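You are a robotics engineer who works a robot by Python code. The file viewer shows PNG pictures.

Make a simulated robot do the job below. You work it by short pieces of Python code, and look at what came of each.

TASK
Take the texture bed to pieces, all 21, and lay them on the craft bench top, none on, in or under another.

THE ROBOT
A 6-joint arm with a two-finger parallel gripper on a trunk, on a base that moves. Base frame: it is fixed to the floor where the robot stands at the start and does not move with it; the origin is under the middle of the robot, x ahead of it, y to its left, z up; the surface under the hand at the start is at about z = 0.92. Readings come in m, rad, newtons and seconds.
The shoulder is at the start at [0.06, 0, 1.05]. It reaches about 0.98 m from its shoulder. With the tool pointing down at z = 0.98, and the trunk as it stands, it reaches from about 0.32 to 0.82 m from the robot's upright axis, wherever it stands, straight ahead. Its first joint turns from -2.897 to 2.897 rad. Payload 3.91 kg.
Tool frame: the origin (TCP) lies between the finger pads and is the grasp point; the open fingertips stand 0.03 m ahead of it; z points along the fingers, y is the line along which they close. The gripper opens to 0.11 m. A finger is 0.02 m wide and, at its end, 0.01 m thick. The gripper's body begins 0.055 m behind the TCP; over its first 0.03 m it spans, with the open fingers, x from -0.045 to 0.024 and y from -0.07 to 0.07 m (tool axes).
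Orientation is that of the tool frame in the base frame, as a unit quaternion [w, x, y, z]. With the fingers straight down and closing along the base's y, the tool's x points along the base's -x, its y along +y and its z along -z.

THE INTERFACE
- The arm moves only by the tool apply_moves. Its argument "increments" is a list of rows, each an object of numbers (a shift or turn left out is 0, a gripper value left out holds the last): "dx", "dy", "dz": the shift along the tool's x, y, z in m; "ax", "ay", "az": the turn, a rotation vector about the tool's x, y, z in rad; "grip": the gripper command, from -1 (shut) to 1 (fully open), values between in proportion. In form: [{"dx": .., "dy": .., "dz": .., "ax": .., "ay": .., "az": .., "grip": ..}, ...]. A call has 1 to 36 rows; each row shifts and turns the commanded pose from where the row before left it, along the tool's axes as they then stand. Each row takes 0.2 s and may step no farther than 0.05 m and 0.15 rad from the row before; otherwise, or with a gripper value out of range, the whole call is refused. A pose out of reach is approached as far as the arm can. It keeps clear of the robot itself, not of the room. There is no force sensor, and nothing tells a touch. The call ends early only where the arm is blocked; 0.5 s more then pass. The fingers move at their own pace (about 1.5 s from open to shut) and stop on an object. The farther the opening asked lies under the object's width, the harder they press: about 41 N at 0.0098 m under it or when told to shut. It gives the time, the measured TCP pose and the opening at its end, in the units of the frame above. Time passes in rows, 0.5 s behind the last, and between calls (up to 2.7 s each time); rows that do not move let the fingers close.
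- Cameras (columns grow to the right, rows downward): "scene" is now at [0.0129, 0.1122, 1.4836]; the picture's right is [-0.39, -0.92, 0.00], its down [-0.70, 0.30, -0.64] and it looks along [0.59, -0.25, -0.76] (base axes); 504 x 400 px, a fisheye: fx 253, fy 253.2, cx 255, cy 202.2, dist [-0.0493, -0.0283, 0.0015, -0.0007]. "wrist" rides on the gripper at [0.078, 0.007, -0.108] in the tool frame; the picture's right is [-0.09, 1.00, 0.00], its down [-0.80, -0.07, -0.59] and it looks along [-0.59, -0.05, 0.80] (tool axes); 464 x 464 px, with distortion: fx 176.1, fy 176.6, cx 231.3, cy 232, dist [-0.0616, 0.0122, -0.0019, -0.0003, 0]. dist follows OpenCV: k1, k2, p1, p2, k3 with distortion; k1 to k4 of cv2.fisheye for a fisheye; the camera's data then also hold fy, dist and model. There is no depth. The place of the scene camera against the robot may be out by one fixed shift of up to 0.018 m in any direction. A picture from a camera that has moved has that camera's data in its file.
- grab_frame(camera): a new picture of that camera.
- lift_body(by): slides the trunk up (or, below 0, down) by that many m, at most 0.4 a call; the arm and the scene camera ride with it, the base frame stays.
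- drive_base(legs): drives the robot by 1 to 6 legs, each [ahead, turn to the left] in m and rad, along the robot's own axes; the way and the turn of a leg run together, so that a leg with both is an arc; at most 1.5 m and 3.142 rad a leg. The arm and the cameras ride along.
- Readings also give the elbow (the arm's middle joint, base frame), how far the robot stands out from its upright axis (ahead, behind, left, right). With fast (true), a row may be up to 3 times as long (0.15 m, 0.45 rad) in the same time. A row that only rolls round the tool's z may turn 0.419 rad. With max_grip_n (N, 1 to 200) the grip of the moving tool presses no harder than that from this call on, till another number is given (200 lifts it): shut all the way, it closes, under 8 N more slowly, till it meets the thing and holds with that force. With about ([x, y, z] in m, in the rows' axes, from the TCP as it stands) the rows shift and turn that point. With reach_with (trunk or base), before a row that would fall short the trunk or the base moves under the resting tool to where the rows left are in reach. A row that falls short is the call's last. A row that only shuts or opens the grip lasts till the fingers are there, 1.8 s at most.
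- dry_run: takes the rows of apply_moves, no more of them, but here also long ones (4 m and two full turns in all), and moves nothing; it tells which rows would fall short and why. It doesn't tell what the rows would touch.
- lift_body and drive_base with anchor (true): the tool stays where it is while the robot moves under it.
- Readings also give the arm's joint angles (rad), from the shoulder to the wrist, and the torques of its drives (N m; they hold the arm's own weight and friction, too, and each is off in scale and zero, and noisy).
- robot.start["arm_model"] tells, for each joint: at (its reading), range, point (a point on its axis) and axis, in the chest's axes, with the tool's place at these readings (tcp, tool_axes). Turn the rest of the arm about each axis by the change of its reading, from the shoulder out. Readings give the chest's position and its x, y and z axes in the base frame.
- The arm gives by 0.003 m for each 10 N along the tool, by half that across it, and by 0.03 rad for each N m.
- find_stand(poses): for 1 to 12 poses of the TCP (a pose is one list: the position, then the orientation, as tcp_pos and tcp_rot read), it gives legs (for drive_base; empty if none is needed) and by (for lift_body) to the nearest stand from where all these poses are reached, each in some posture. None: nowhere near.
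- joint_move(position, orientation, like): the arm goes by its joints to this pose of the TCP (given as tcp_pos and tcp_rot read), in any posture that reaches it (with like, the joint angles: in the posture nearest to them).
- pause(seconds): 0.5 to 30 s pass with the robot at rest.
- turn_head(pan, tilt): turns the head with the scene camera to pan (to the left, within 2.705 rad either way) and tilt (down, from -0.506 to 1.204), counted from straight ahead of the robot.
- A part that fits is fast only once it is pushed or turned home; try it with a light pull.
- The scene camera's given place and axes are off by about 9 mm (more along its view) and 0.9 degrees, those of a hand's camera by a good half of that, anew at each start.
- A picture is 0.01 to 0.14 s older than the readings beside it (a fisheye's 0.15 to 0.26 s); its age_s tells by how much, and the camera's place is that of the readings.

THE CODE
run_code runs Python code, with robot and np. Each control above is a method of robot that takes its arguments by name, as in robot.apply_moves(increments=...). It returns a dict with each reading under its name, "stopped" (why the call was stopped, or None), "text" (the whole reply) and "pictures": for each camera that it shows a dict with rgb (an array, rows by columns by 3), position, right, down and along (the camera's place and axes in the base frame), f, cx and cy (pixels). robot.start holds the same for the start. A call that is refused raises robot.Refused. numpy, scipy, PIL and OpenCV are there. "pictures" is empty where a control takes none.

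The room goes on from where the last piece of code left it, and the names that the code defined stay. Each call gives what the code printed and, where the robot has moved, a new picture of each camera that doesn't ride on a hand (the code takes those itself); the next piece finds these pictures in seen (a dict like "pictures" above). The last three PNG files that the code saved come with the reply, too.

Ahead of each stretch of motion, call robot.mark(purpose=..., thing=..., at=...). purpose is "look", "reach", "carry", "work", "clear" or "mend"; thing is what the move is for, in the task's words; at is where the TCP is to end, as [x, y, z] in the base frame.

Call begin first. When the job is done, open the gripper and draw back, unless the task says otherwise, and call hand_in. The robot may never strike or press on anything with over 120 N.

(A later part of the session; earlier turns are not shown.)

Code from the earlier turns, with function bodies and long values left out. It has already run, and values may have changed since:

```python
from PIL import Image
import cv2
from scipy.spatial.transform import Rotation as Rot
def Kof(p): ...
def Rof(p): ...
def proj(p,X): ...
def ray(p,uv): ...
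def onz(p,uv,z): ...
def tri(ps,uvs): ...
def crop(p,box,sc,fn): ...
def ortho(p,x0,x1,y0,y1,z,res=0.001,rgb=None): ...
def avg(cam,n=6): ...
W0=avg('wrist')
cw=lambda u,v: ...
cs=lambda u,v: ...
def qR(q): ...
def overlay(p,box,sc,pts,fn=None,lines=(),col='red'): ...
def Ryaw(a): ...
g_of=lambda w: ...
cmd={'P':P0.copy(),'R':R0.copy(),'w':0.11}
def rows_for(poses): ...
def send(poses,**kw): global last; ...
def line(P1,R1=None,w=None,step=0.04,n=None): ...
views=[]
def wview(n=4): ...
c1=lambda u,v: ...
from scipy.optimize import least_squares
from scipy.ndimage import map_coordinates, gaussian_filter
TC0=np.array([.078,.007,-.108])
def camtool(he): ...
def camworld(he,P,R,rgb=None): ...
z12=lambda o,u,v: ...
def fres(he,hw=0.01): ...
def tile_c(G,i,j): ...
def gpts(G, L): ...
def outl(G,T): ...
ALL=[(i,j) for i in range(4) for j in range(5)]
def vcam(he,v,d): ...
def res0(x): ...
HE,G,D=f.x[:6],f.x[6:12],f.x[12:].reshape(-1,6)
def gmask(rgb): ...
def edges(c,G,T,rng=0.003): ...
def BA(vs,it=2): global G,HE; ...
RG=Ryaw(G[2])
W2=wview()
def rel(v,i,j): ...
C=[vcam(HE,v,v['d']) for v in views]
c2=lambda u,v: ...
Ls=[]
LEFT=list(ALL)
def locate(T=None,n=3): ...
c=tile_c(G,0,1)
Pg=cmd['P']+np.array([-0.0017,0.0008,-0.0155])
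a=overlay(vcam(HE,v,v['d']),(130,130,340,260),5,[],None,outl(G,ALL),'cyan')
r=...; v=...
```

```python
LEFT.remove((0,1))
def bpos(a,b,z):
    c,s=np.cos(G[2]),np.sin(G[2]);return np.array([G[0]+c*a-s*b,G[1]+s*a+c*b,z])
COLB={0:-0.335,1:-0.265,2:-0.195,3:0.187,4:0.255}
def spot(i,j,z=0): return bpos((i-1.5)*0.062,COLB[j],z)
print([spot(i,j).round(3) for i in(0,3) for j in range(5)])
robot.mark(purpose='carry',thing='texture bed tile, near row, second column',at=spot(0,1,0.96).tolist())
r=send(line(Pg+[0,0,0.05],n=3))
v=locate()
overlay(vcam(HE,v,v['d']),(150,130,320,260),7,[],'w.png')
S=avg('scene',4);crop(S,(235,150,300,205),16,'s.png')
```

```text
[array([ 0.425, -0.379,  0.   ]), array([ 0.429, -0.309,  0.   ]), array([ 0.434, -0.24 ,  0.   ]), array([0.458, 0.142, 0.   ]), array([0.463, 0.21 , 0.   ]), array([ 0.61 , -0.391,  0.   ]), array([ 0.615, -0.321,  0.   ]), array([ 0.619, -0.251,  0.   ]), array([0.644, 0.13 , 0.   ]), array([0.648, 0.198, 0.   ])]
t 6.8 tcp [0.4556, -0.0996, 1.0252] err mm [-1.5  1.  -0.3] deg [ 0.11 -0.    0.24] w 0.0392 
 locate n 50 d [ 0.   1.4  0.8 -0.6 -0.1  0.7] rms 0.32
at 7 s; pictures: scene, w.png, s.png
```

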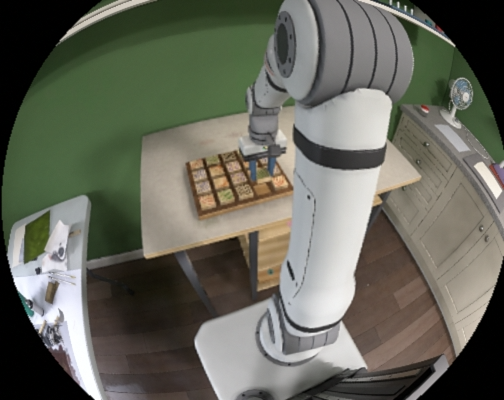

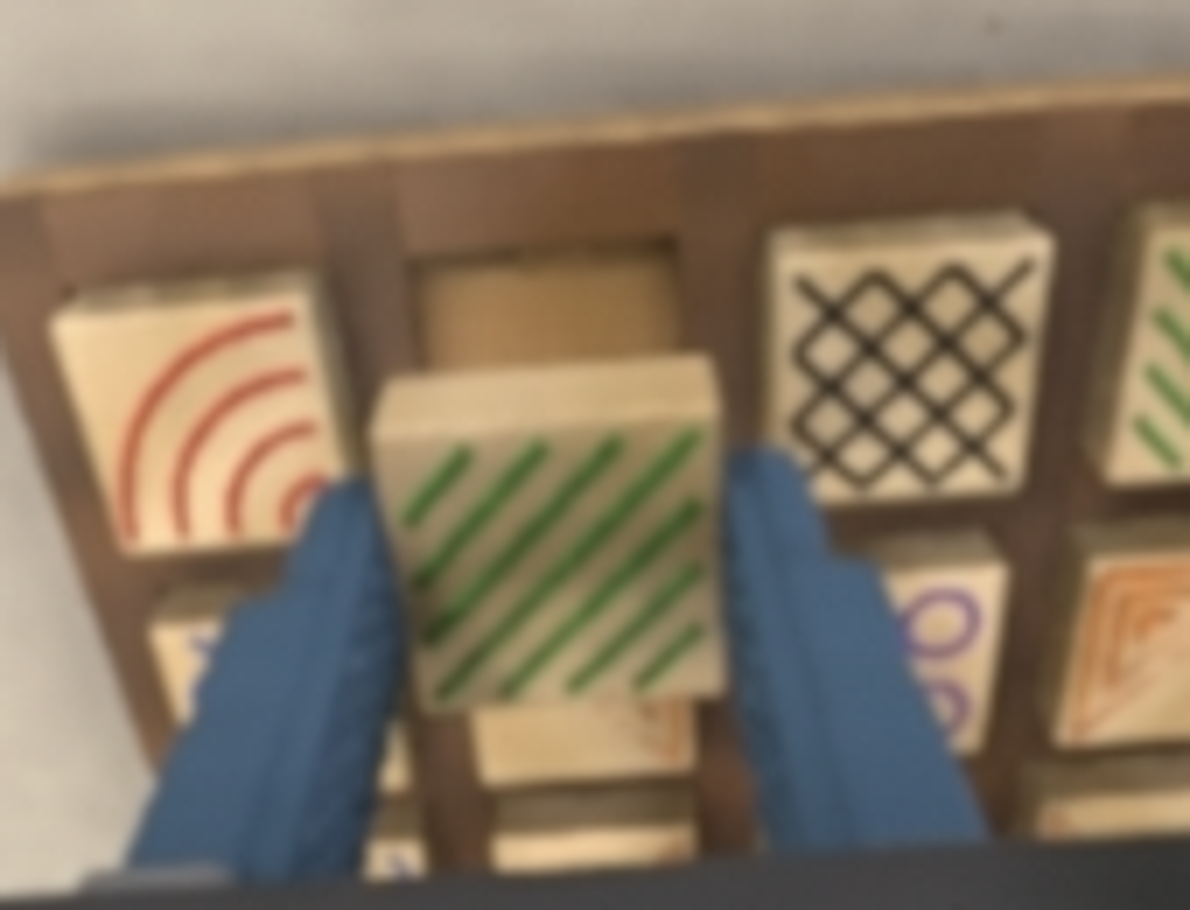

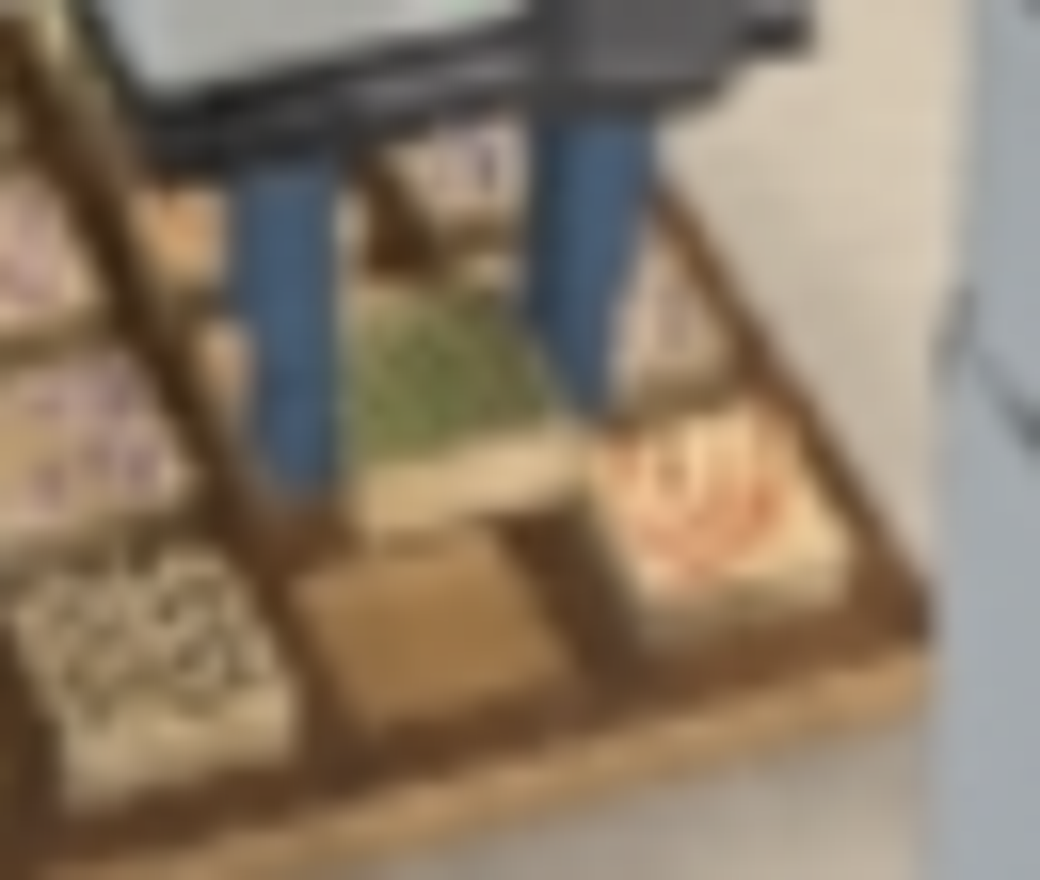

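```python
c3=lambda u,v:(150+u/7-.5,130+v/7-.5)
ct=camtool(HE)
obs=np.array([c3(372,440),c3(722,415),c3(388,381),c3(710,357),c3(428,713),c3(724,692)])
def rs(x):
    x0,y0,zt,th=x;h=.02
    return (proj(ct,[[x0+h,y0-h,zt],[x0+h,y0+h,zt],[x0+h,y0-h,zt+th],[x0+h,y0+h,zt+th],[x0-h,y0-h,zt],[x0-h,y0+h,zt]])-obs).ravel()
f=least_squares(rs,[0,0,.022,.016]);print(f.x,f.fun.round(1))
BA(views,2) if False else None
for vv in views[3:]: vv['T']=[t for t in ALL if t!=(0,1)]
BA(views,2)
# bench specks over all views
def spk(c,X,r=3):
    uv=proj(c,X)[0];u,v_=int(round(uv[0])),int(round(uv[1]))
    I=c['rgb'].astype(float).mean(2);Dg=gaussian_filter(I,3)-gaussian_filter(I,0.7);p=Dg[v_-r:v_+r+1,u-r:u+r+1];w=np.clip(p-0.5*p.max(),0,None)
    yy,xx=np.mgrid[-r:r+1,-r:r+1];return (u+(w*xx).sum()/w.sum(),v_+(w*yy).sum()/w.sum()),p.max()
C=[vcam(HE,v,v['d']) for v in views]
for X in([0.42799927,0.03712805,0.9177],[0.41852803,-0.02344281,0.9164],[0.4059,-0.01065,0.9132]):
    o=[spk(c,X) for c in C];ok=[k for k in range(len(C)) if o[k][1]>3]
    Xs,e=tri([C[k] for k in ok],[o[k][0] for k in ok]);print(Xs,ok,np.round(np.array(e)*1e3,1))
```

```text
[-3.54921246e-03  5.17550198e-05  2.57422536e-02  1.69328472e-02] [ 0.3 -0.3 -0.2 -0.7  0.5  0.3 -0.4 -0.  -0.2  0.4  0.1  0.4]
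HE [-0.0048  0.0009  0.0003  0.0017 -0.0038  0.0027] G [ 0.5397 -0.0515 -0.0647  0.0537  0.0392  0.9533] -3.71 bias 0.42 n [152, 92, 39, 34, 27, 28, 49] rms 0.42
[ 0.   0.4 -0.2  0.6 -1.3  0.2]
[-0.1 -0.9 -0.4 -0.6  0.2 -0.3]
[ 0.  -0.7 -0.4 -0.4  0.4 -0.2]
[ 0.2  0.1  0.3 -0.   0.2  0.1]
[ 0.1  0.4 -0.1  0.1  0.4  0. ]
[-0.2  0.   0.5 -0.1  0.4 -0.4]
[ 0.   0.8  0.2 -0.3 -0.3  0.6]
[0.43092124 0.04185279 0.9090287 ] [0, 1, 2, 3, 4, 5, 6] [5.3 1.3 0.8 1.  0.8 0.7 1.2]
[ 0.4183218  -0.02447838  0.91718404] [1, 2, 3, 4, 5, 6] [1.1 0.2 0.4 0.3 0.2 0.1]
[ 0.40524636 -0.01312272  0.91754396] [0, 1, 2, 3, 4, 5, 6] [0.4 0.  0.1 0.1 0.1 0.  0.2]
at 7 s; pictures: none, as the robot has not moved
```

```python
BIAS=np.array([-0.0015,0.0012,0.0])
def arc(Pa,Pb,za,zb,zc,v0=0.010,v1=0.004,vmax=0.046,acc=0.014):
    """vertical from Pa to za, rounded over the top at zc, vertical from zb to Pb"""
    Pa,Pb=np.array(Pa,float),np.array(Pb,float);A=np.r_[Pa[:2],max(za,Pa[2])];B=np.r_[Pb[:2],max(zb,Pb[2])]
    D=np.linalg.norm((B-A)[:2]);u=np.r_[(B-A)[:2]/D,0];r=min(0.06,D/2);t=np.linspace(0,1,40)[:,None]
    q=lambda a,b,c:(1-t)**2*a+2*t*(1-t)*b+t*t*c
    A1=np.r_[A[:2],max(zc,A[2])];B1=np.r_[B[:2],zc]
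    pts=np.vstack([Pa,q(A,A1,A1+u*r),q(B1-u*r,B1,B),Pb]);s=np.r_[0,np.cumsum(np.linalg.norm(np.diff(pts,axis=0),axis=1))];L=s[-1]
    for n in range(2,34):
        k=np.arange(n);st=np.minimum(np.minimum(v0+acc*k,v1+acc*0.75*k[::-1]),vmax)
        if st.sum()>=L: break
    ss=np.cumsum(st)*L/st.sum()
    return [np.array([np.interp(x,s,pts[:,d]) for d in range(3)]) for x in ss]
ZP=0.9562
pl=spot(0,1,ZP)-BIAS
path=arc(cmd['P'],pl,1.0,0.98,1.015)
print(np.round(path,3))
r=send([(p,RG,None) for p in path]);print(r['joint torques'],r['joint angles'])
v=wview();overlay(v,(100,100,400,270),4,[],'w.png');print(v['position']-v['Rt']@TC0)
```

```text
[[ 0.456 -0.109  1.026]
 [ 0.453 -0.13   1.026]
 [ 0.449 -0.164  1.025]
 [ 0.444 -0.204  1.021]
 [ 0.44  -0.243  1.016]
 [ 0.435 -0.283  1.011]
 [ 0.432 -0.308  0.994]
 [ 0.431 -0.311  0.973]
 [ 0.431 -0.311  0.96 ]
 [ 0.431 -0.311  0.956]]
t 9.3 tcp [0.4292, -0.3113, 0.9562] err mm [-2.  -0.2  0. ] deg [0.12 0.11 0.24] w 0.0392 
[0.15, -22.06, -0.17, -7.34, 0.14, -0.13, -0.1] [0.698, 0.421, 0.0, 1.95, 0.0, 0.775, -0.639]
[ 0.4286306  -0.31014074  0.95562633]
at 9 s; pictures: scene, w.png
```

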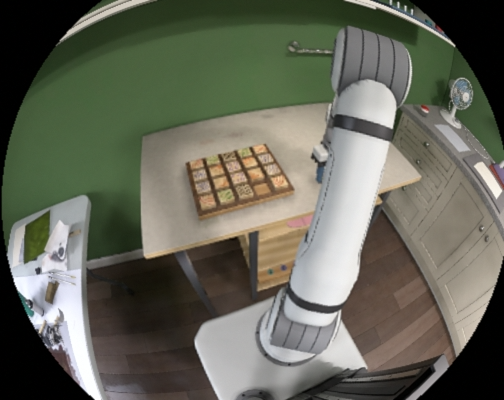

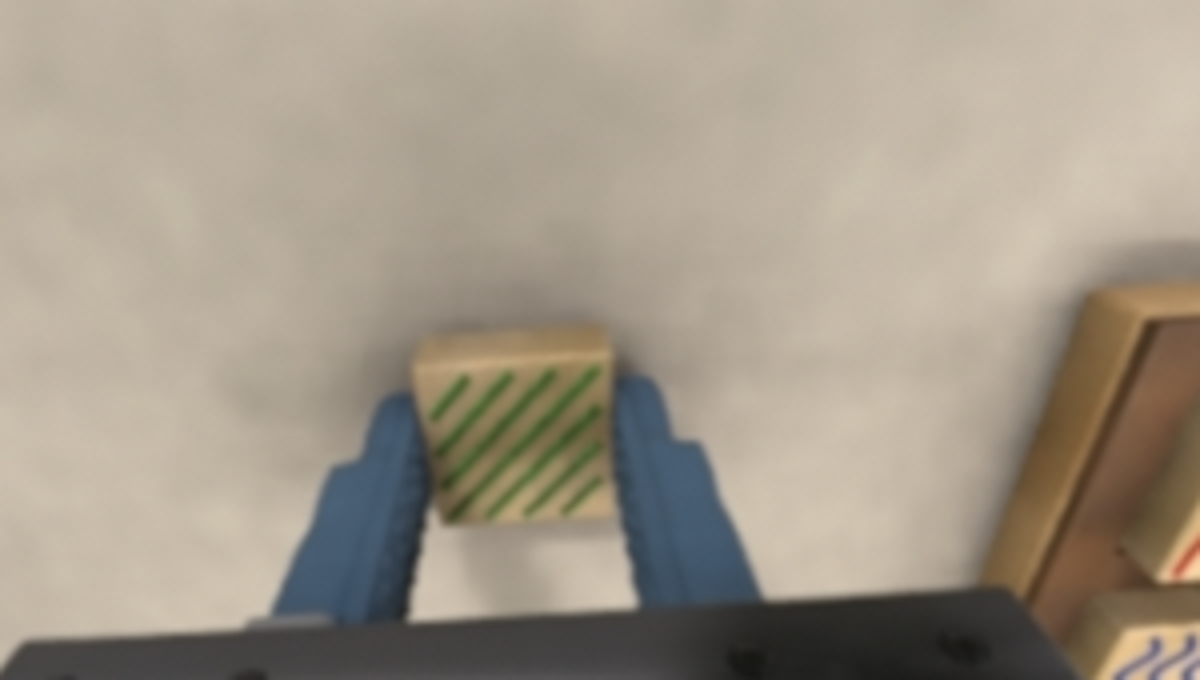

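```python
vb=v
robot.mark(purpose='clear',thing='texture bed tile, near row, second column',at=cmd['P'].tolist())
r=send([(cmd['P'],RG,0.050)]);print(r['joint torques'])
v=wview()
def shift(a,b,box=(212,194,248,226)):
    A=a['rgb'][box[1]:box[3],box[0]:box[2]].astype(np.float32);B=b['rgb'].astype(np.float32)
    fa=A[...,1]/A[...,0];fb=B[...,1]/B[...,0];M=np.array([[1,0,box[0]],[0,1,box[1]]],np.float32)
    cc,M=cv2.findTransformECC(fa,fb,M,cv2.MOTION_AFFINE,(3,100,1e-6),None,1)
    ctr=np.array([(box[2]-box[0])/2,(box[3]-box[1])/2,1]);return cc,M@ctr-ctr[:2]-box[:2],M[:,:2]
print(shift(vb,v));print(proj(ct,[[0,0,.0225],[0,0,.0235]]))
a=overlay(vb,(180,165,280,245),7,[]);b=overlay(v,(180,165,280,245),7,[]);im=Image.new('RGB',(1400,560));im.paste(a,(0,0));im.paste(b,(700,0));im.save('w.png')
```

```text
t 9.8 tcp [0.429, -0.3111, 0.9564] err mm [-2.2  0.   0.2] deg [0.12 0.11 0.24] w 0.0498 
[-0.06, -21.69, -0.1, -6.97, 0.07, -0.28, -0.07]
(0.9758616670569136, array([-0.21448379, -0.87498082]), array([[0.9842623 , 0.00164657],
       [0.00594283, 0.99531823]], dtype=float32))
[[229.25809845 209.99028651]
 [229.26714857 209.40310382]]
at 10 s; pictures: scene, w.png
```

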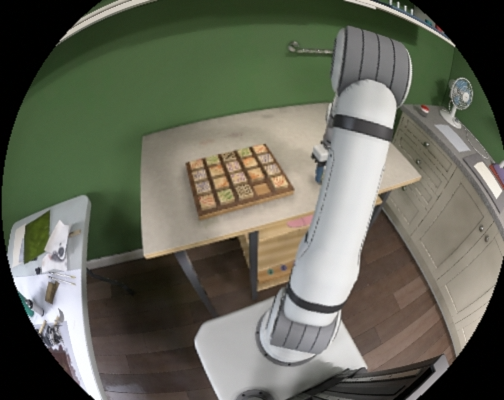

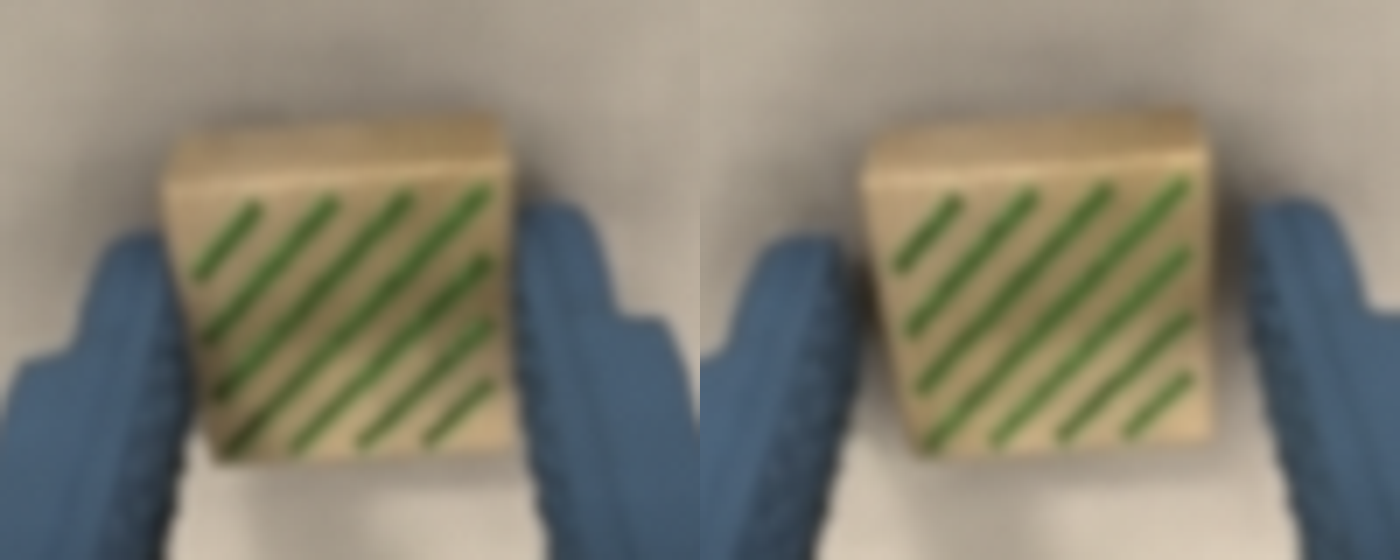

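```python
RG=cmd['R'];ZG=0.9745;DZP=0.0208;PLACED={(0,1):spot(0,1,0.9335)}
BIAS=np.array([-0.0018,0.0011,0.0])
name=lambda i,j:f'texture bed tile in row {i+1}, column {j+1}'
def reach_hover(i,j,w=0.0433):
    c=tile_c(G,i,j);robot.mark(purpose='reach',thing=name(i,j),at=[float(c[0]),float(c[1]),ZG])
    path=arc(cmd['P'],np.r_[c[:2],0.990]-BIAS,0.975,1.0,1.018,v0=0.014,v1=0.004)
    r=send([(p,RG,w if k>=2 else None) for k,p in enumerate(path)])
    assert not r['stopped']
    v=locate();e=tile_c(G,i,j)-v['Pv'];print(' tile in tool mm',(rel(v,i,j)*1e3).round(1));return v
def grasp(i,j,v):
    e=rel(v,i,j);d=v['Rv']@np.r_[e[:2],0];P=cmd['P']+np.r_[d[:2],0];dz=v['Pv'][2]-cmd['P'][2]
    zs=[0.987,0.980,ZG]
    r=send([(np.r_[P[:2],z],RG,None) for z in zs]+[(np.r_[P[:2],ZG],RG,0.030)])
    assert not r['stopped'] and 0.037<r['grip_width']<0.042 and r['tcp_pos'][2]<ZG+0.0025,r['text']
    LEFT.remove((i,j));return r
def carry(i,j):
    s=spot(i,j,ZG-DZP);robot.mark(purpose='carry',thing=name(i,j),at=s.tolist())
    path=arc(cmd['P'],s-BIAS*[1,0.5,1],1.002,0.982,1.022,v0=0.010,v1=0.004)
    r=send([(p,RG,None) for p in path]);assert not r['stopped'] and 0.037<r['grip_width']<0.042,r['text']
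    vb=wview(1)
    robot.mark(purpose='clear',thing=name(i,j),at=s.tolist())
    r=send([(cmd['P'],RG,0.050)]);PLACED[(i,j)]=spot(i,j,0.9335);va=wview(1)
    try: print(' settle px',shift(vb,va)[1].round(2))
    except Exception as ex: print('no shift')
    return va
print(np.round(arc(cmd['P'],np.r_[tile_c(G,1,1)[:2],0.990],0.975,1.0,1.018,v0=0.014),3))
print(np.round(arc(np.r_[tile_c(G,1,1)[:2],ZG],spot(1,1,ZG-DZP),1.002,0.982,1.022),3))
v=reach_hover(1,1)
overlay(vcam(HE,v,v['d']),(130,100,340,260),6,[],'w.png',outl(G,LEFT),'cyan')
```

```text
[[ 0.431 -0.311  0.969]
 [ 0.433 -0.307  0.995]
 [ 0.444 -0.277  1.016]
 [ 0.459 -0.237  1.018]
 [ 0.474 -0.197  1.018]
 [ 0.489 -0.157  1.018]
 [ 0.501 -0.126  1.016]
 [ 0.508 -0.106  1.007]
 [ 0.509 -0.103  0.994]
 [ 0.509 -0.103  0.99 ]]
[[ 0.509 -0.103  0.983]
 [ 0.509 -0.104  1.005]
 [ 0.507 -0.131  1.02 ]
 [ 0.504 -0.172  1.022]
 [ 0.5   -0.213  1.022]
 [ 0.497 -0.253  1.022]
 [ 0.493 -0.293  1.015]
 [ 0.492 -0.313  0.992]
 [ 0.492 -0.314  0.97 ]
 [ 0.492 -0.314  0.957]
 [ 0.492 -0.314  0.954]]
t 12.1 tcp [0.5092, -0.1042, 0.9899] err mm [-2.   0.2 -0.1] deg [0.12 0.23 0.24] w 0.0438 
 locate n 55 d [ 0.8  0.4  0.6 -0.9 -0.8  0. ] rms 0.36
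 tile in tool mm [ 0.5  0.4 37.2]
at 12 s; pictures: scene, w.png
```

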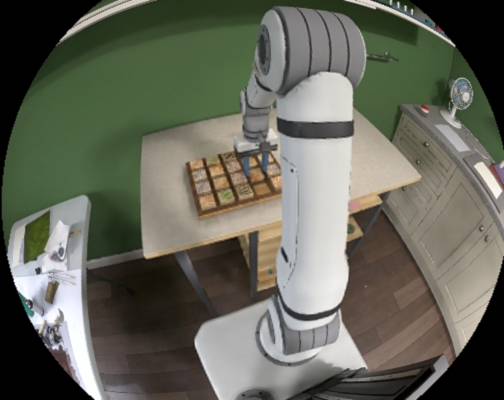

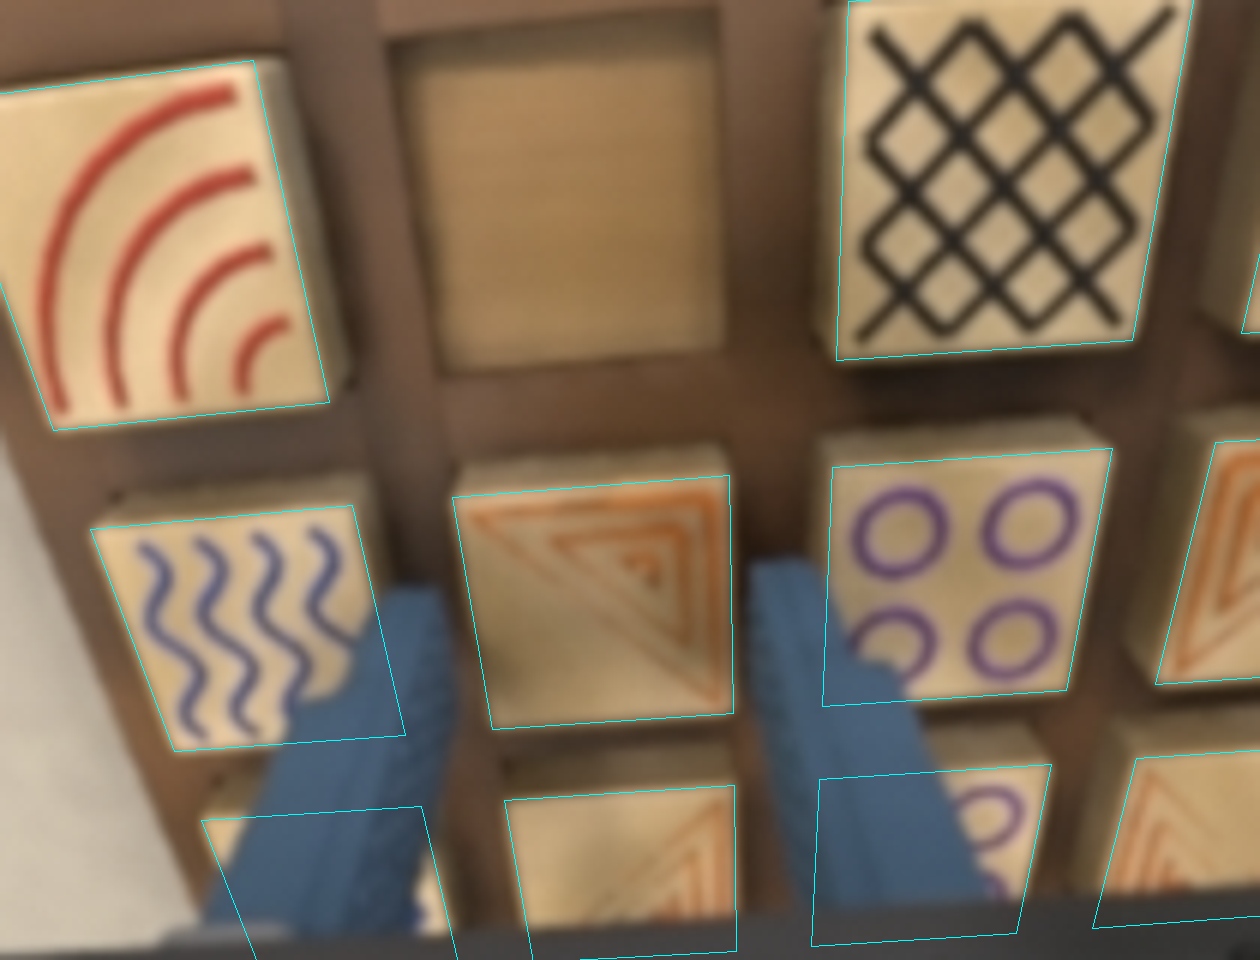

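```python
grasp(1,1,v);va=carry(1,1)
overlay(va,(100,40,400,270),4,[],'s.png')
v=reach_hover(2,1)
overlay(vcam(HE,v,v['d']),(130,100,340,260),5,[],'w.png',outl(G,LEFT),'cyan')
```

```text
t 13.8 tcp [0.5084, -0.1036, 0.9748] err mm [-2.3  0.4  0.3] deg [ 0.   0.  -0.1] w 0.0388 
t 16.4 tcp [0.4928, -0.3117, 0.9543] err mm [-0.6  2.8  0.6] deg [ 0.   0.  -0.1] w 0.0388 
t 17.3 tcp [0.4938, -0.3133, 0.9532] err mm [ 0.4  1.2 -0.5] deg [ 0.   0.  -0.1] w 0.0497 
 settle px [0.17 1.43]
t 19.8 tcp [0.5644, -0.1072, 0.9881] err mm [-0.4  0.7 -1.9] deg [-0.11  0.   -0.1 ] w 0.0441 
 locate n 53 d [-0.7 -1.   0.3 -0.5 -0.4  1.4] rms 0.3
 tile in tool mm [ 0.8  1.4 35. ]
at 20 s; pictures: scene, s.png, w.png
```

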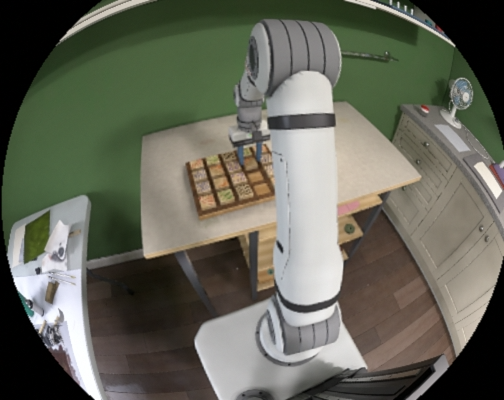

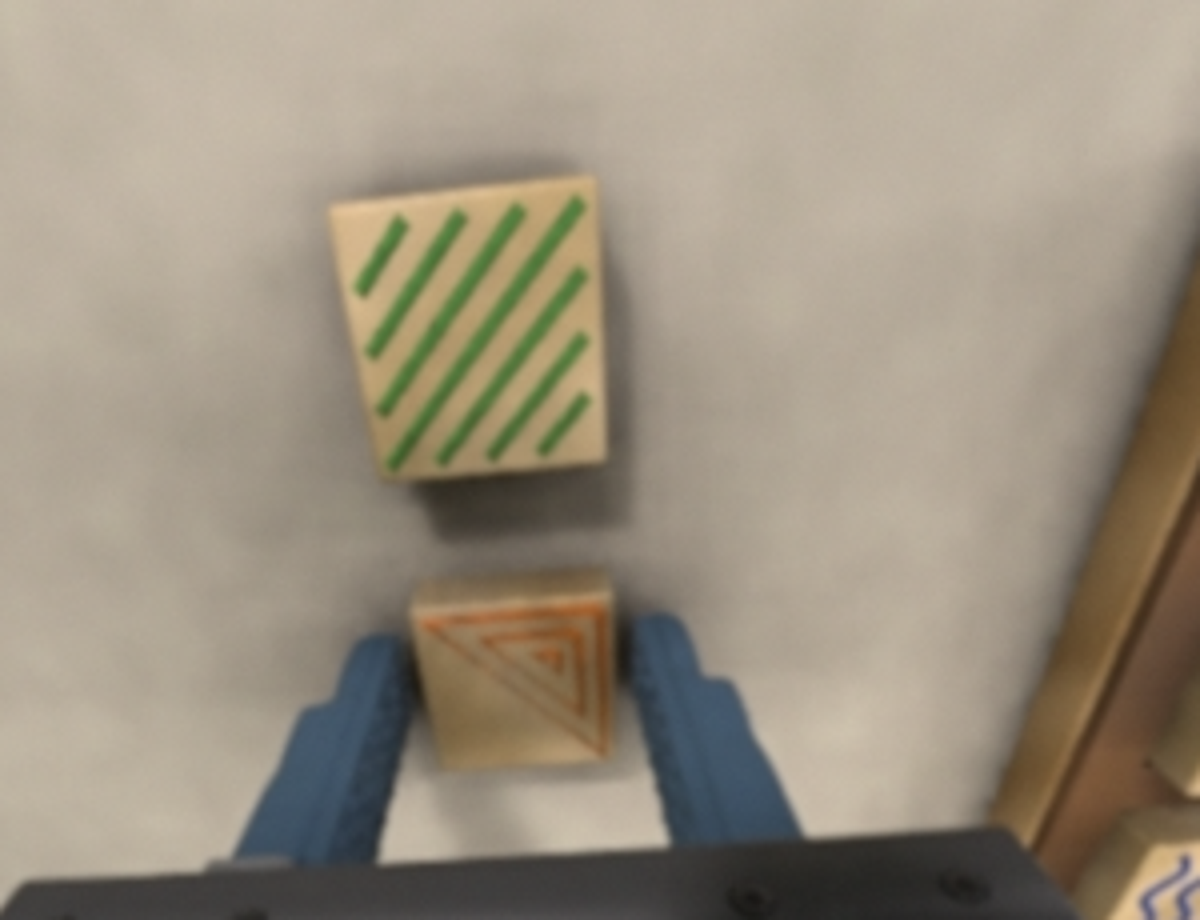

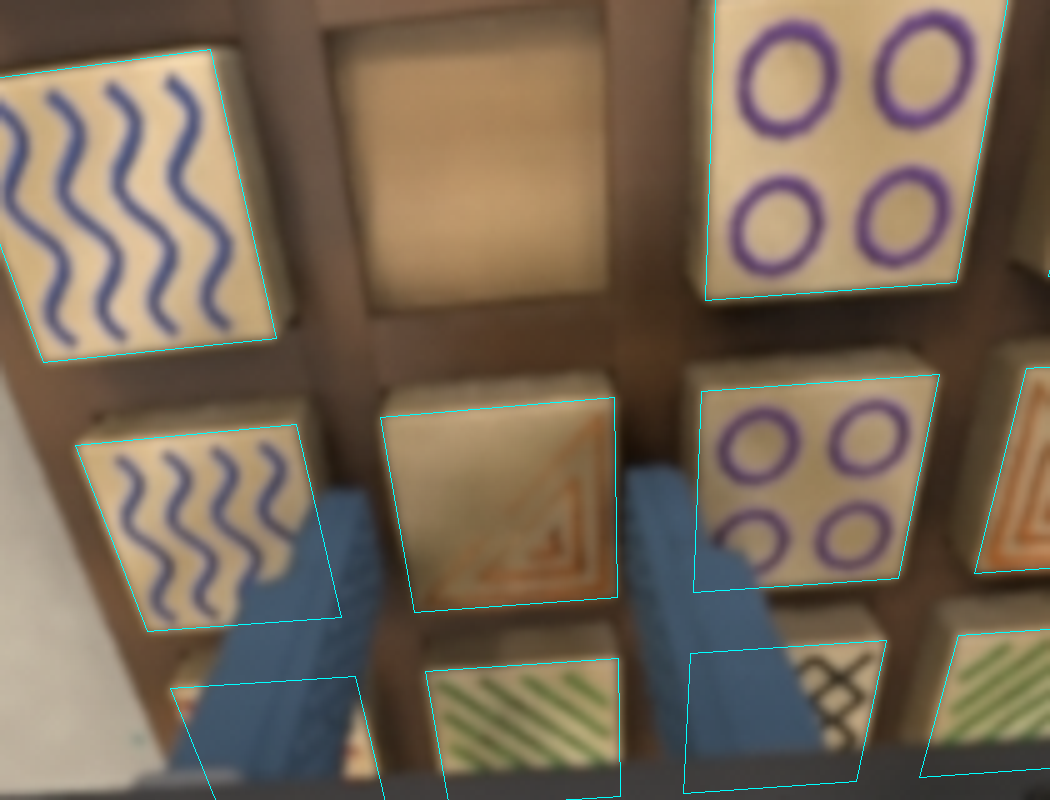

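```python
DZP=0.0202
grasp(2,1,v);va=carry(2,1)
overlay(va,(100,40,400,270),3,[],'s.png')
v=reach_hover(3,1)
overlay(vcam(HE,v,v['d']),(130,100,340,260),5,[],'w.png',outl(G,LEFT),'cyan')
```

```text
t 21.6 tcp [0.5634, -0.107, 0.9754] err mm [-0.7 -0.5  0.9] deg [-0.   -0.11 -0.1 ] w 0.0389 
t 24.2 tcp [0.5555, -0.3187, 0.9548] err mm [ 0.2 -0.2  0.5] deg [-0.12 -0.11 -0.1 ] w 0.0389 
t 25.1 tcp [0.5549, -0.3179, 0.9539] err mm [-0.4  0.6 -0.4] deg [-0.12 -0.11 -0.1 ] w 0.0496 
 settle px [-0.04  0.77]
t 27.4 tcp [0.6172, -0.111, 0.9889] err mm [-1.2  0.4 -1.1] deg [-0.12 -0.11 -0.1 ] w 0.0436 
 locate n 42 d [-1.  -0.4  0.1 -0.8 -0.4  1.1] rms 0.37
 tile in tool mm [-0.2  1.3 35.6]
at 27 s; pictures: scene, s.png, w.png
```

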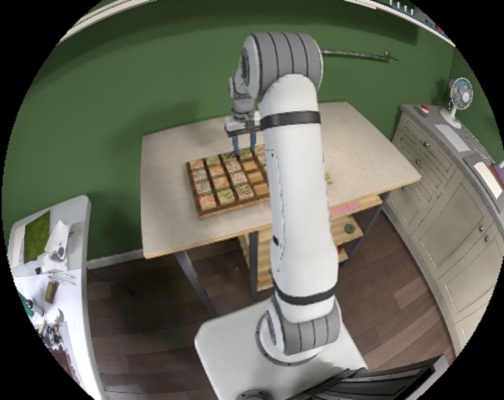

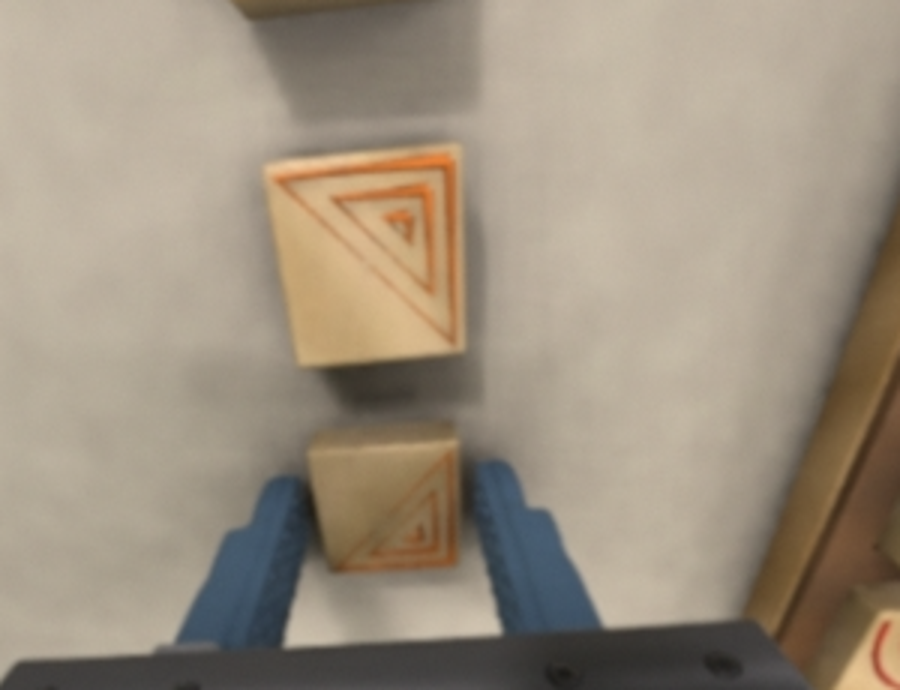

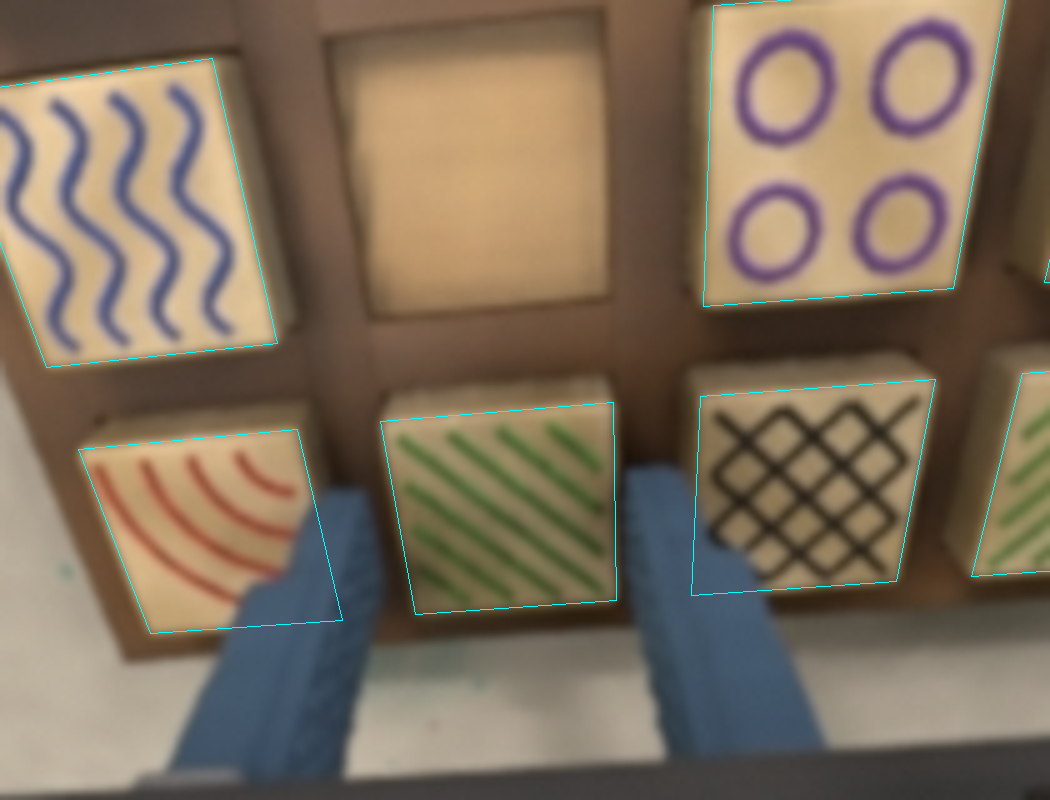

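```python
def upd_bias(v):
    global BIAS
    BIAS=0.5*BIAS+0.5*np.r_[(v['Pv']-cmd['P'])[:2],0]
def reach_direct(i,j):
    c=tile_c(G,i,j);robot.mark(purpose='reach',thing=name(i,j),at=[float(c[0]),float(c[1]),ZG])
    path=arc(cmd['P'],np.r_[c[:2],ZG]-BIAS,0.975,0.998,1.018,v0=0.014,v1=0.004)
    r=send([(p,RG,None) for p in path]);assert not r['stopped']
    v=locate();print(' tile in tool mm',(rel(v,i,j)*1e3).round(1));upd_bias(v);return v
def close_on(i,j,v):
    e=rel(v,i,j);assert abs(e[1])<0.005 and abs(e[0])<0.006 and e[2]<0.025,e
    rows=[];P=cmd['P']
    if abs(e[1])>0.0008:
        d=v['Rv']@np.r_[0,e[1],0];P=P+np.r_[d[:2],0];rows.append((P,RG,0.030))
    r=send(rows+[(P,RG,0.030)])
    assert not r['stopped'] and 0.037<r['grip_width']<0.042,r['text']
    LEFT.remove((i,j));return r
upd_bias(v)
grasp(3,1,v);va=carry(3,1)
overlay(va,(100,40,400,270),3,[],'s.png')
print(np.round(arc(cmd['P'],np.r_[tile_c(G,3,0)[:2],ZG],0.975,0.998,1.018,v0=0.014),3))
v=reach_direct(3,0)
overlay(vcam(HE,v,v['d']),(130,100,340,260),5,[],'w.png',outl(G,LEFT),'cyan')
```

```text
t 28.9 tcp [0.6186, -0.1098, 0.9751] err mm [-0.1  0.3  0.6] deg [-0.   -0.11 -0.1 ] w 0.0389 
t 31.4 tcp [0.6165, -0.3213, 0.9551] err mm [-0.8  0.9  0.8] deg [-0.12 -0.23  0.01] w 0.0389 
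t 32.2 tcp [0.6164, -0.3211, 0.9533] err mm [-0.9  1.1 -1. ] deg [-0.12 -0.23  0.01] w 0.0497 
 settle px [-0.77  0.26]
[[ 0.617 -0.322  0.967]
 [ 0.617 -0.319  0.993]
 [ 0.616 -0.289  1.015]
 [ 0.615 -0.247  1.018]
 [ 0.614 -0.205  1.017]
 [ 0.613 -0.173  1.011]
 [ 0.613 -0.164  0.992]
 [ 0.613 -0.164  0.978]
 [ 0.613 -0.164  0.974]]
t 34.4 tcp [0.6139, -0.163, 0.9753] err mm [-1.2  1.4  0.8] deg [-0.12 -0.23  0.01] w 0.0497 
 locate n 25 d [-1.6 -0.8 -0.2  0.3  0.2  0.2] rms 0.4
 tile in tool mm [-0.7  0.  21.8]
at 34 s; pictures: scene, s.png, w.png
```

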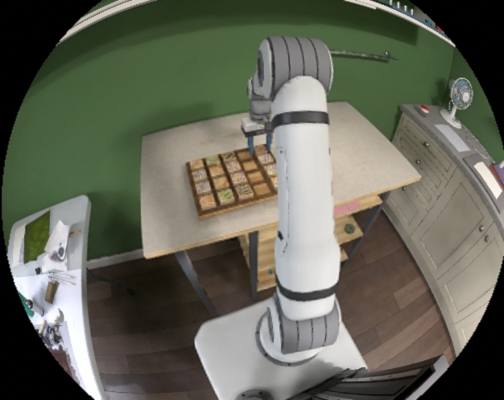

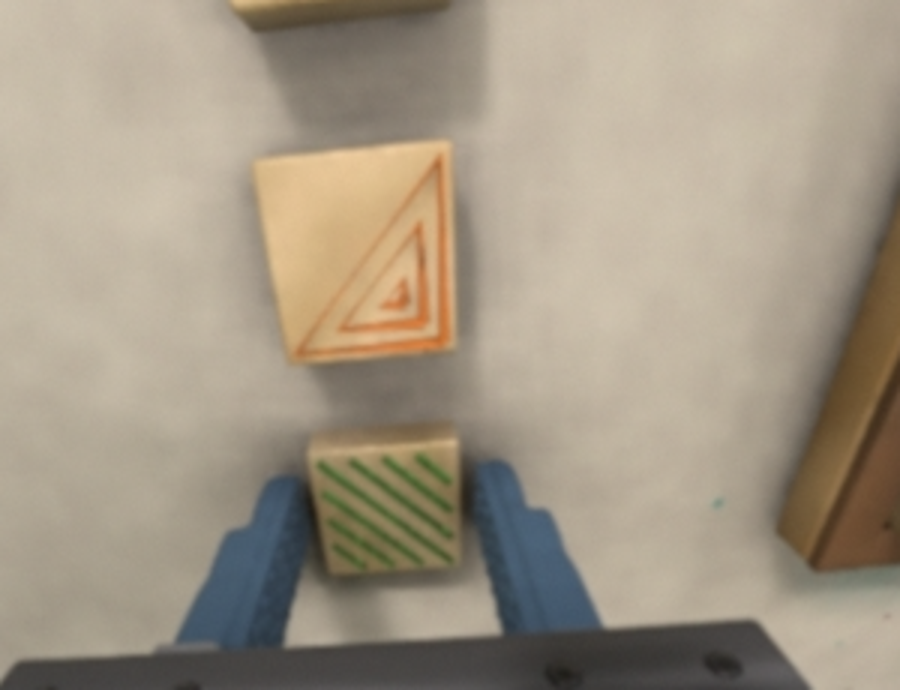

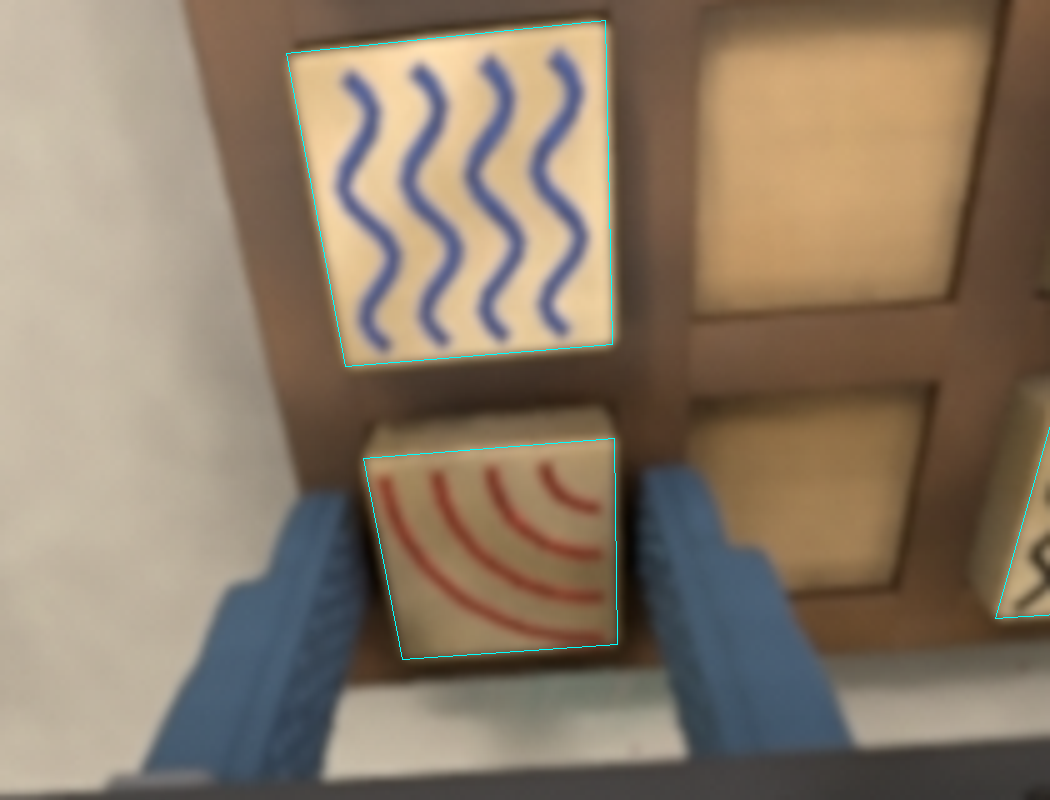

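```python
ims=[]
def snap(v,box=(110,60,350,270),sc=2,grid=False):
    ims.append(overlay(vcam(HE,v,v['d']) if grid else v,box,sc,[],None,outl(G,LEFT) if grid else (),'cyan'))
def sheet(fn='w.png',nc=3):
    w,h=ims[0].size;im=Image.new('RGB',(w*nc,h*((len(ims)+nc-1)//nc)))
    for k,a in enumerate(ims): im.paste(a,((k%nc)*w,(k//nc)*h))
    im.save(fn);ims.clear()
try:
    close_on(3,0,v);snap(carry(3,0))
    for i in(2,1,0):
        v=reach_direct(i,0);snap(v,grid=True);close_on(i,0,v);snap(carry(i,0))
finally: sheet(nc=4)
```

```text
t 35.2 tcp [0.614, -0.163, 0.9753] err mm [-1.1  1.4  0.8] deg [-0.12 -0.23  0.01] w 0.0386 
t 37.6 tcp [0.6139, -0.3922, 0.9547] err mm [ 0.7 -0.1  0.4] deg [-0.12 -0.23  0.01] w 0.0386 
t 38.4 tcp [0.6125, -0.3933, 0.9536] err mm [-0.7 -1.2 -0.7] deg [-0.12 -0.23  0.01] w 0.0498 
 settle px [-0.12  0.76]
t 40.9 tcp [0.5615, -0.1612, 0.9747] err mm [-0.4 -0.2  0.2] deg [-0.13 -0.34  0.01] w 0.0499 
 locate n 32 d [-1.2 -0.4  0.5  0.7  0.2 -0.2] rms 0.33
 tile in tool mm [ 1.   1.1 21.9]
t 41.6 tcp [0.5612, -0.1598, 0.9744] err mm [-0.8  0.1 -0.1] deg [0.   0.   0.13] w 0.039 
t 44.1 tcp [0.5495, -0.388, 0.9551] err mm [-1.4 -0.2  0.8] deg [0.   0.   0.13] w 0.039 
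t 44.7 tcp [0.5507, -0.3884, 0.9526] err mm [-0.2 -0.6 -1.7] deg [ 0.11 -0.    0.13] w 0.0497 
 settle px [0.14 0.82]
t 47.1 tcp [0.5077, -0.1557, 0.9761] err mm [-0.2  1.2  1.6] deg [0.   0.   0.13] w 0.0494 
 locate n 40 d [-0.7  0.9 -0.   0.4 -0.2 -2.1] rms 0.33
 tile in tool mm [ 1.  -2.2 22.7]
t 47.6 tcp [0.5078, -0.1575, 0.9745] err mm [0.1 1.7 0. ] deg [0.   0.   0.01] w 0.0395 
t 50.1 tcp [0.4874, -0.3828, 0.9539] err mm [-1.1  1.5 -0.4] deg [0.   0.   0.13] w 0.0387 
t 50.9 tcp [0.4876, -0.3829, 0.9536] err mm [-0.9  1.4 -0.7] deg [0.   0.   0.13] w 0.0497 
 settle px [0.05 0.06]
t 53.4 tcp [0.4524, -0.1532, 0.9746] err mm [-1.3  1.3  0.1] deg [-0.   -0.11  0.13] w 0.0497 
 locate n 27 d [ 0.   0.4  0.6 -0.1 -0.1 -0.4] rms 0.28
 tile in tool mm [ 0.1 -0.6 21.9]
t 54.1 tcp [0.4523, -0.1531, 0.9746] err mm [-1.4  1.4  0.1] deg [-0.   -0.11  0.13] w 0.0389 
t 56.7 tcp [0.4272, -0.3787, 0.9546] err mm [0.6 1.8 0.3] deg [-0.12 -0.11  0.13] w 0.0389 
t 57.2 tcp [0.4273, -0.3787, 0.9544] err mm [0.7 1.8 0.1] deg [-0.12 -0.11  0.13] w 0.0497 
 settle px [-0.12  0.14]
at 57 s; pictures: scene, w.png
```

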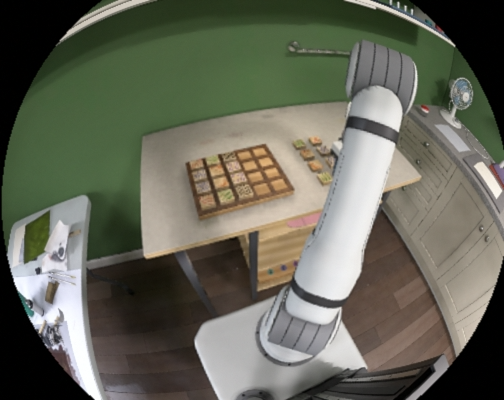

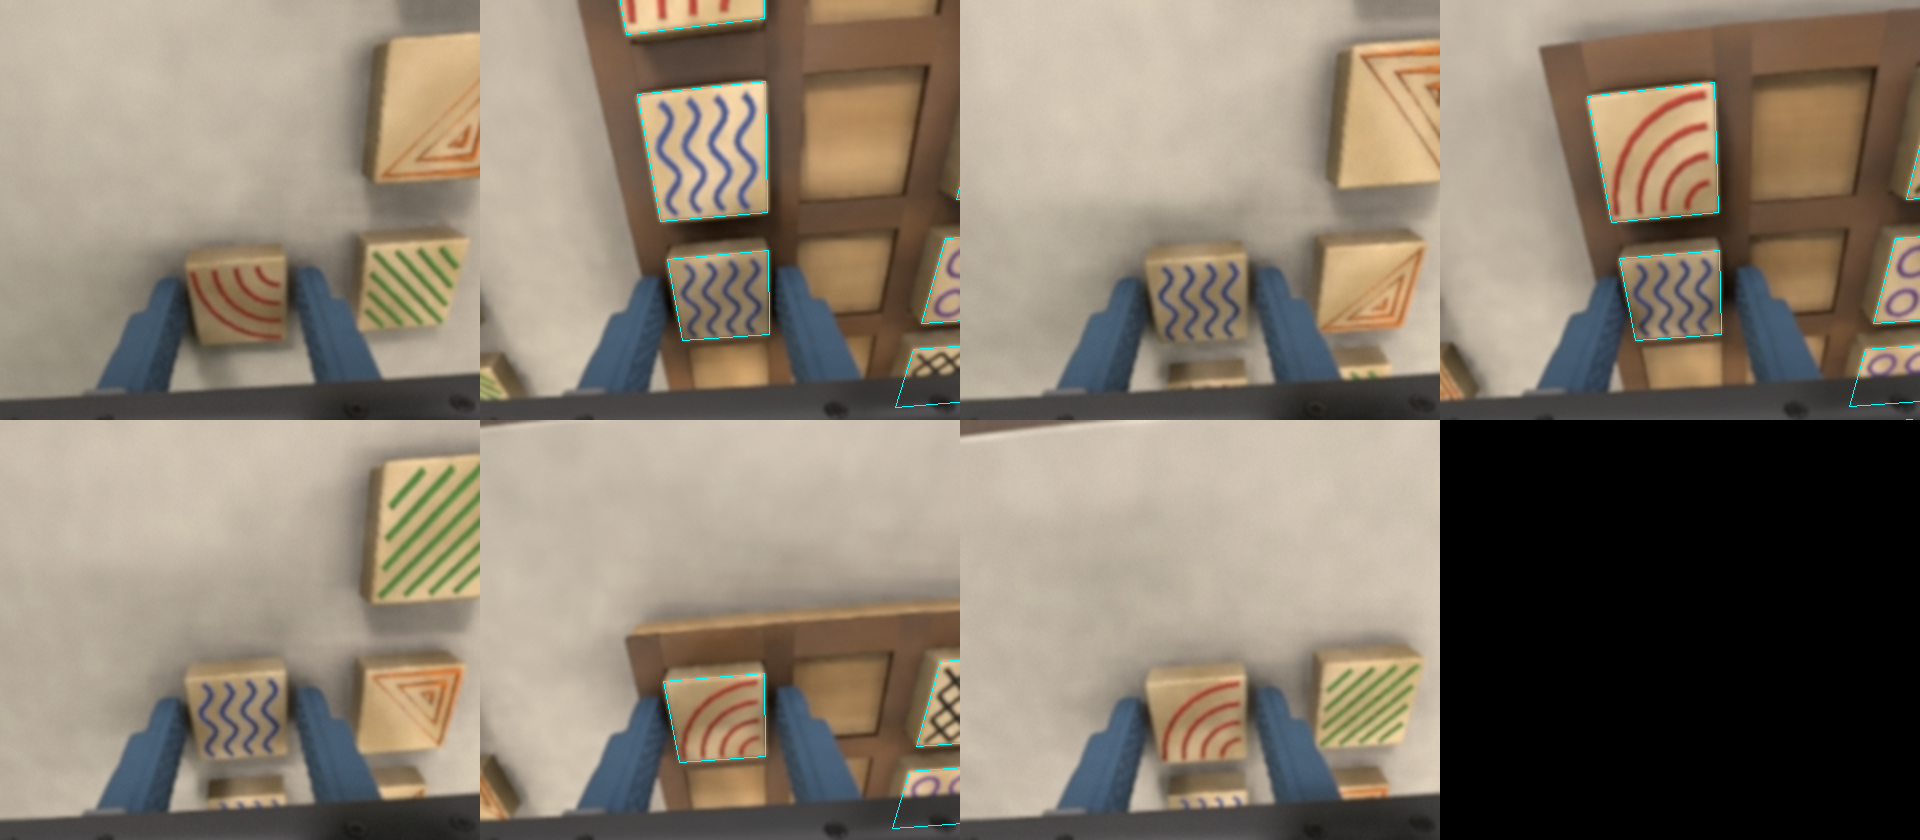

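```python
v=reach_hover(0,3);upd_bias(v)
overlay(vcam(HE,v,v['d']),(130,100,400,260),5,[],'w.png',outl(G,LEFT),'cyan')
print(robot.dry_run(increments=rows_for([(spot(3,4,0.955),RG,None),(spot(0,4,0.955),RG,None)]))['text'])
L=[np.array([spot(i,j,0.917)+[a,b,0] for a,b in[(-.02,-.02),(.02,-.02),(.02,.02),(-.02,.02),(-.02,-.02)]]) for i in range(4) for j in(2,3,4)]
overlay(vcam(HE,W0,W0['d']),(100,95,410,260),4,[],'s.png',L,'red')
```

```text
t 60.5 tcp [0.4628, 0.0071, 0.9886] err mm [-1.3  1.2 -1.4] deg [-0.11  0.    0.13] w 0.0437 
 locate n 18 d [ 1.3 -0.   1.   0.5 -0.2 -1.4] rms 0.45
 tile in tool mm [ 1.4  0.2 36.3]
every row is in reach
at 60 s; pictures: scene, w.png, s.png
```

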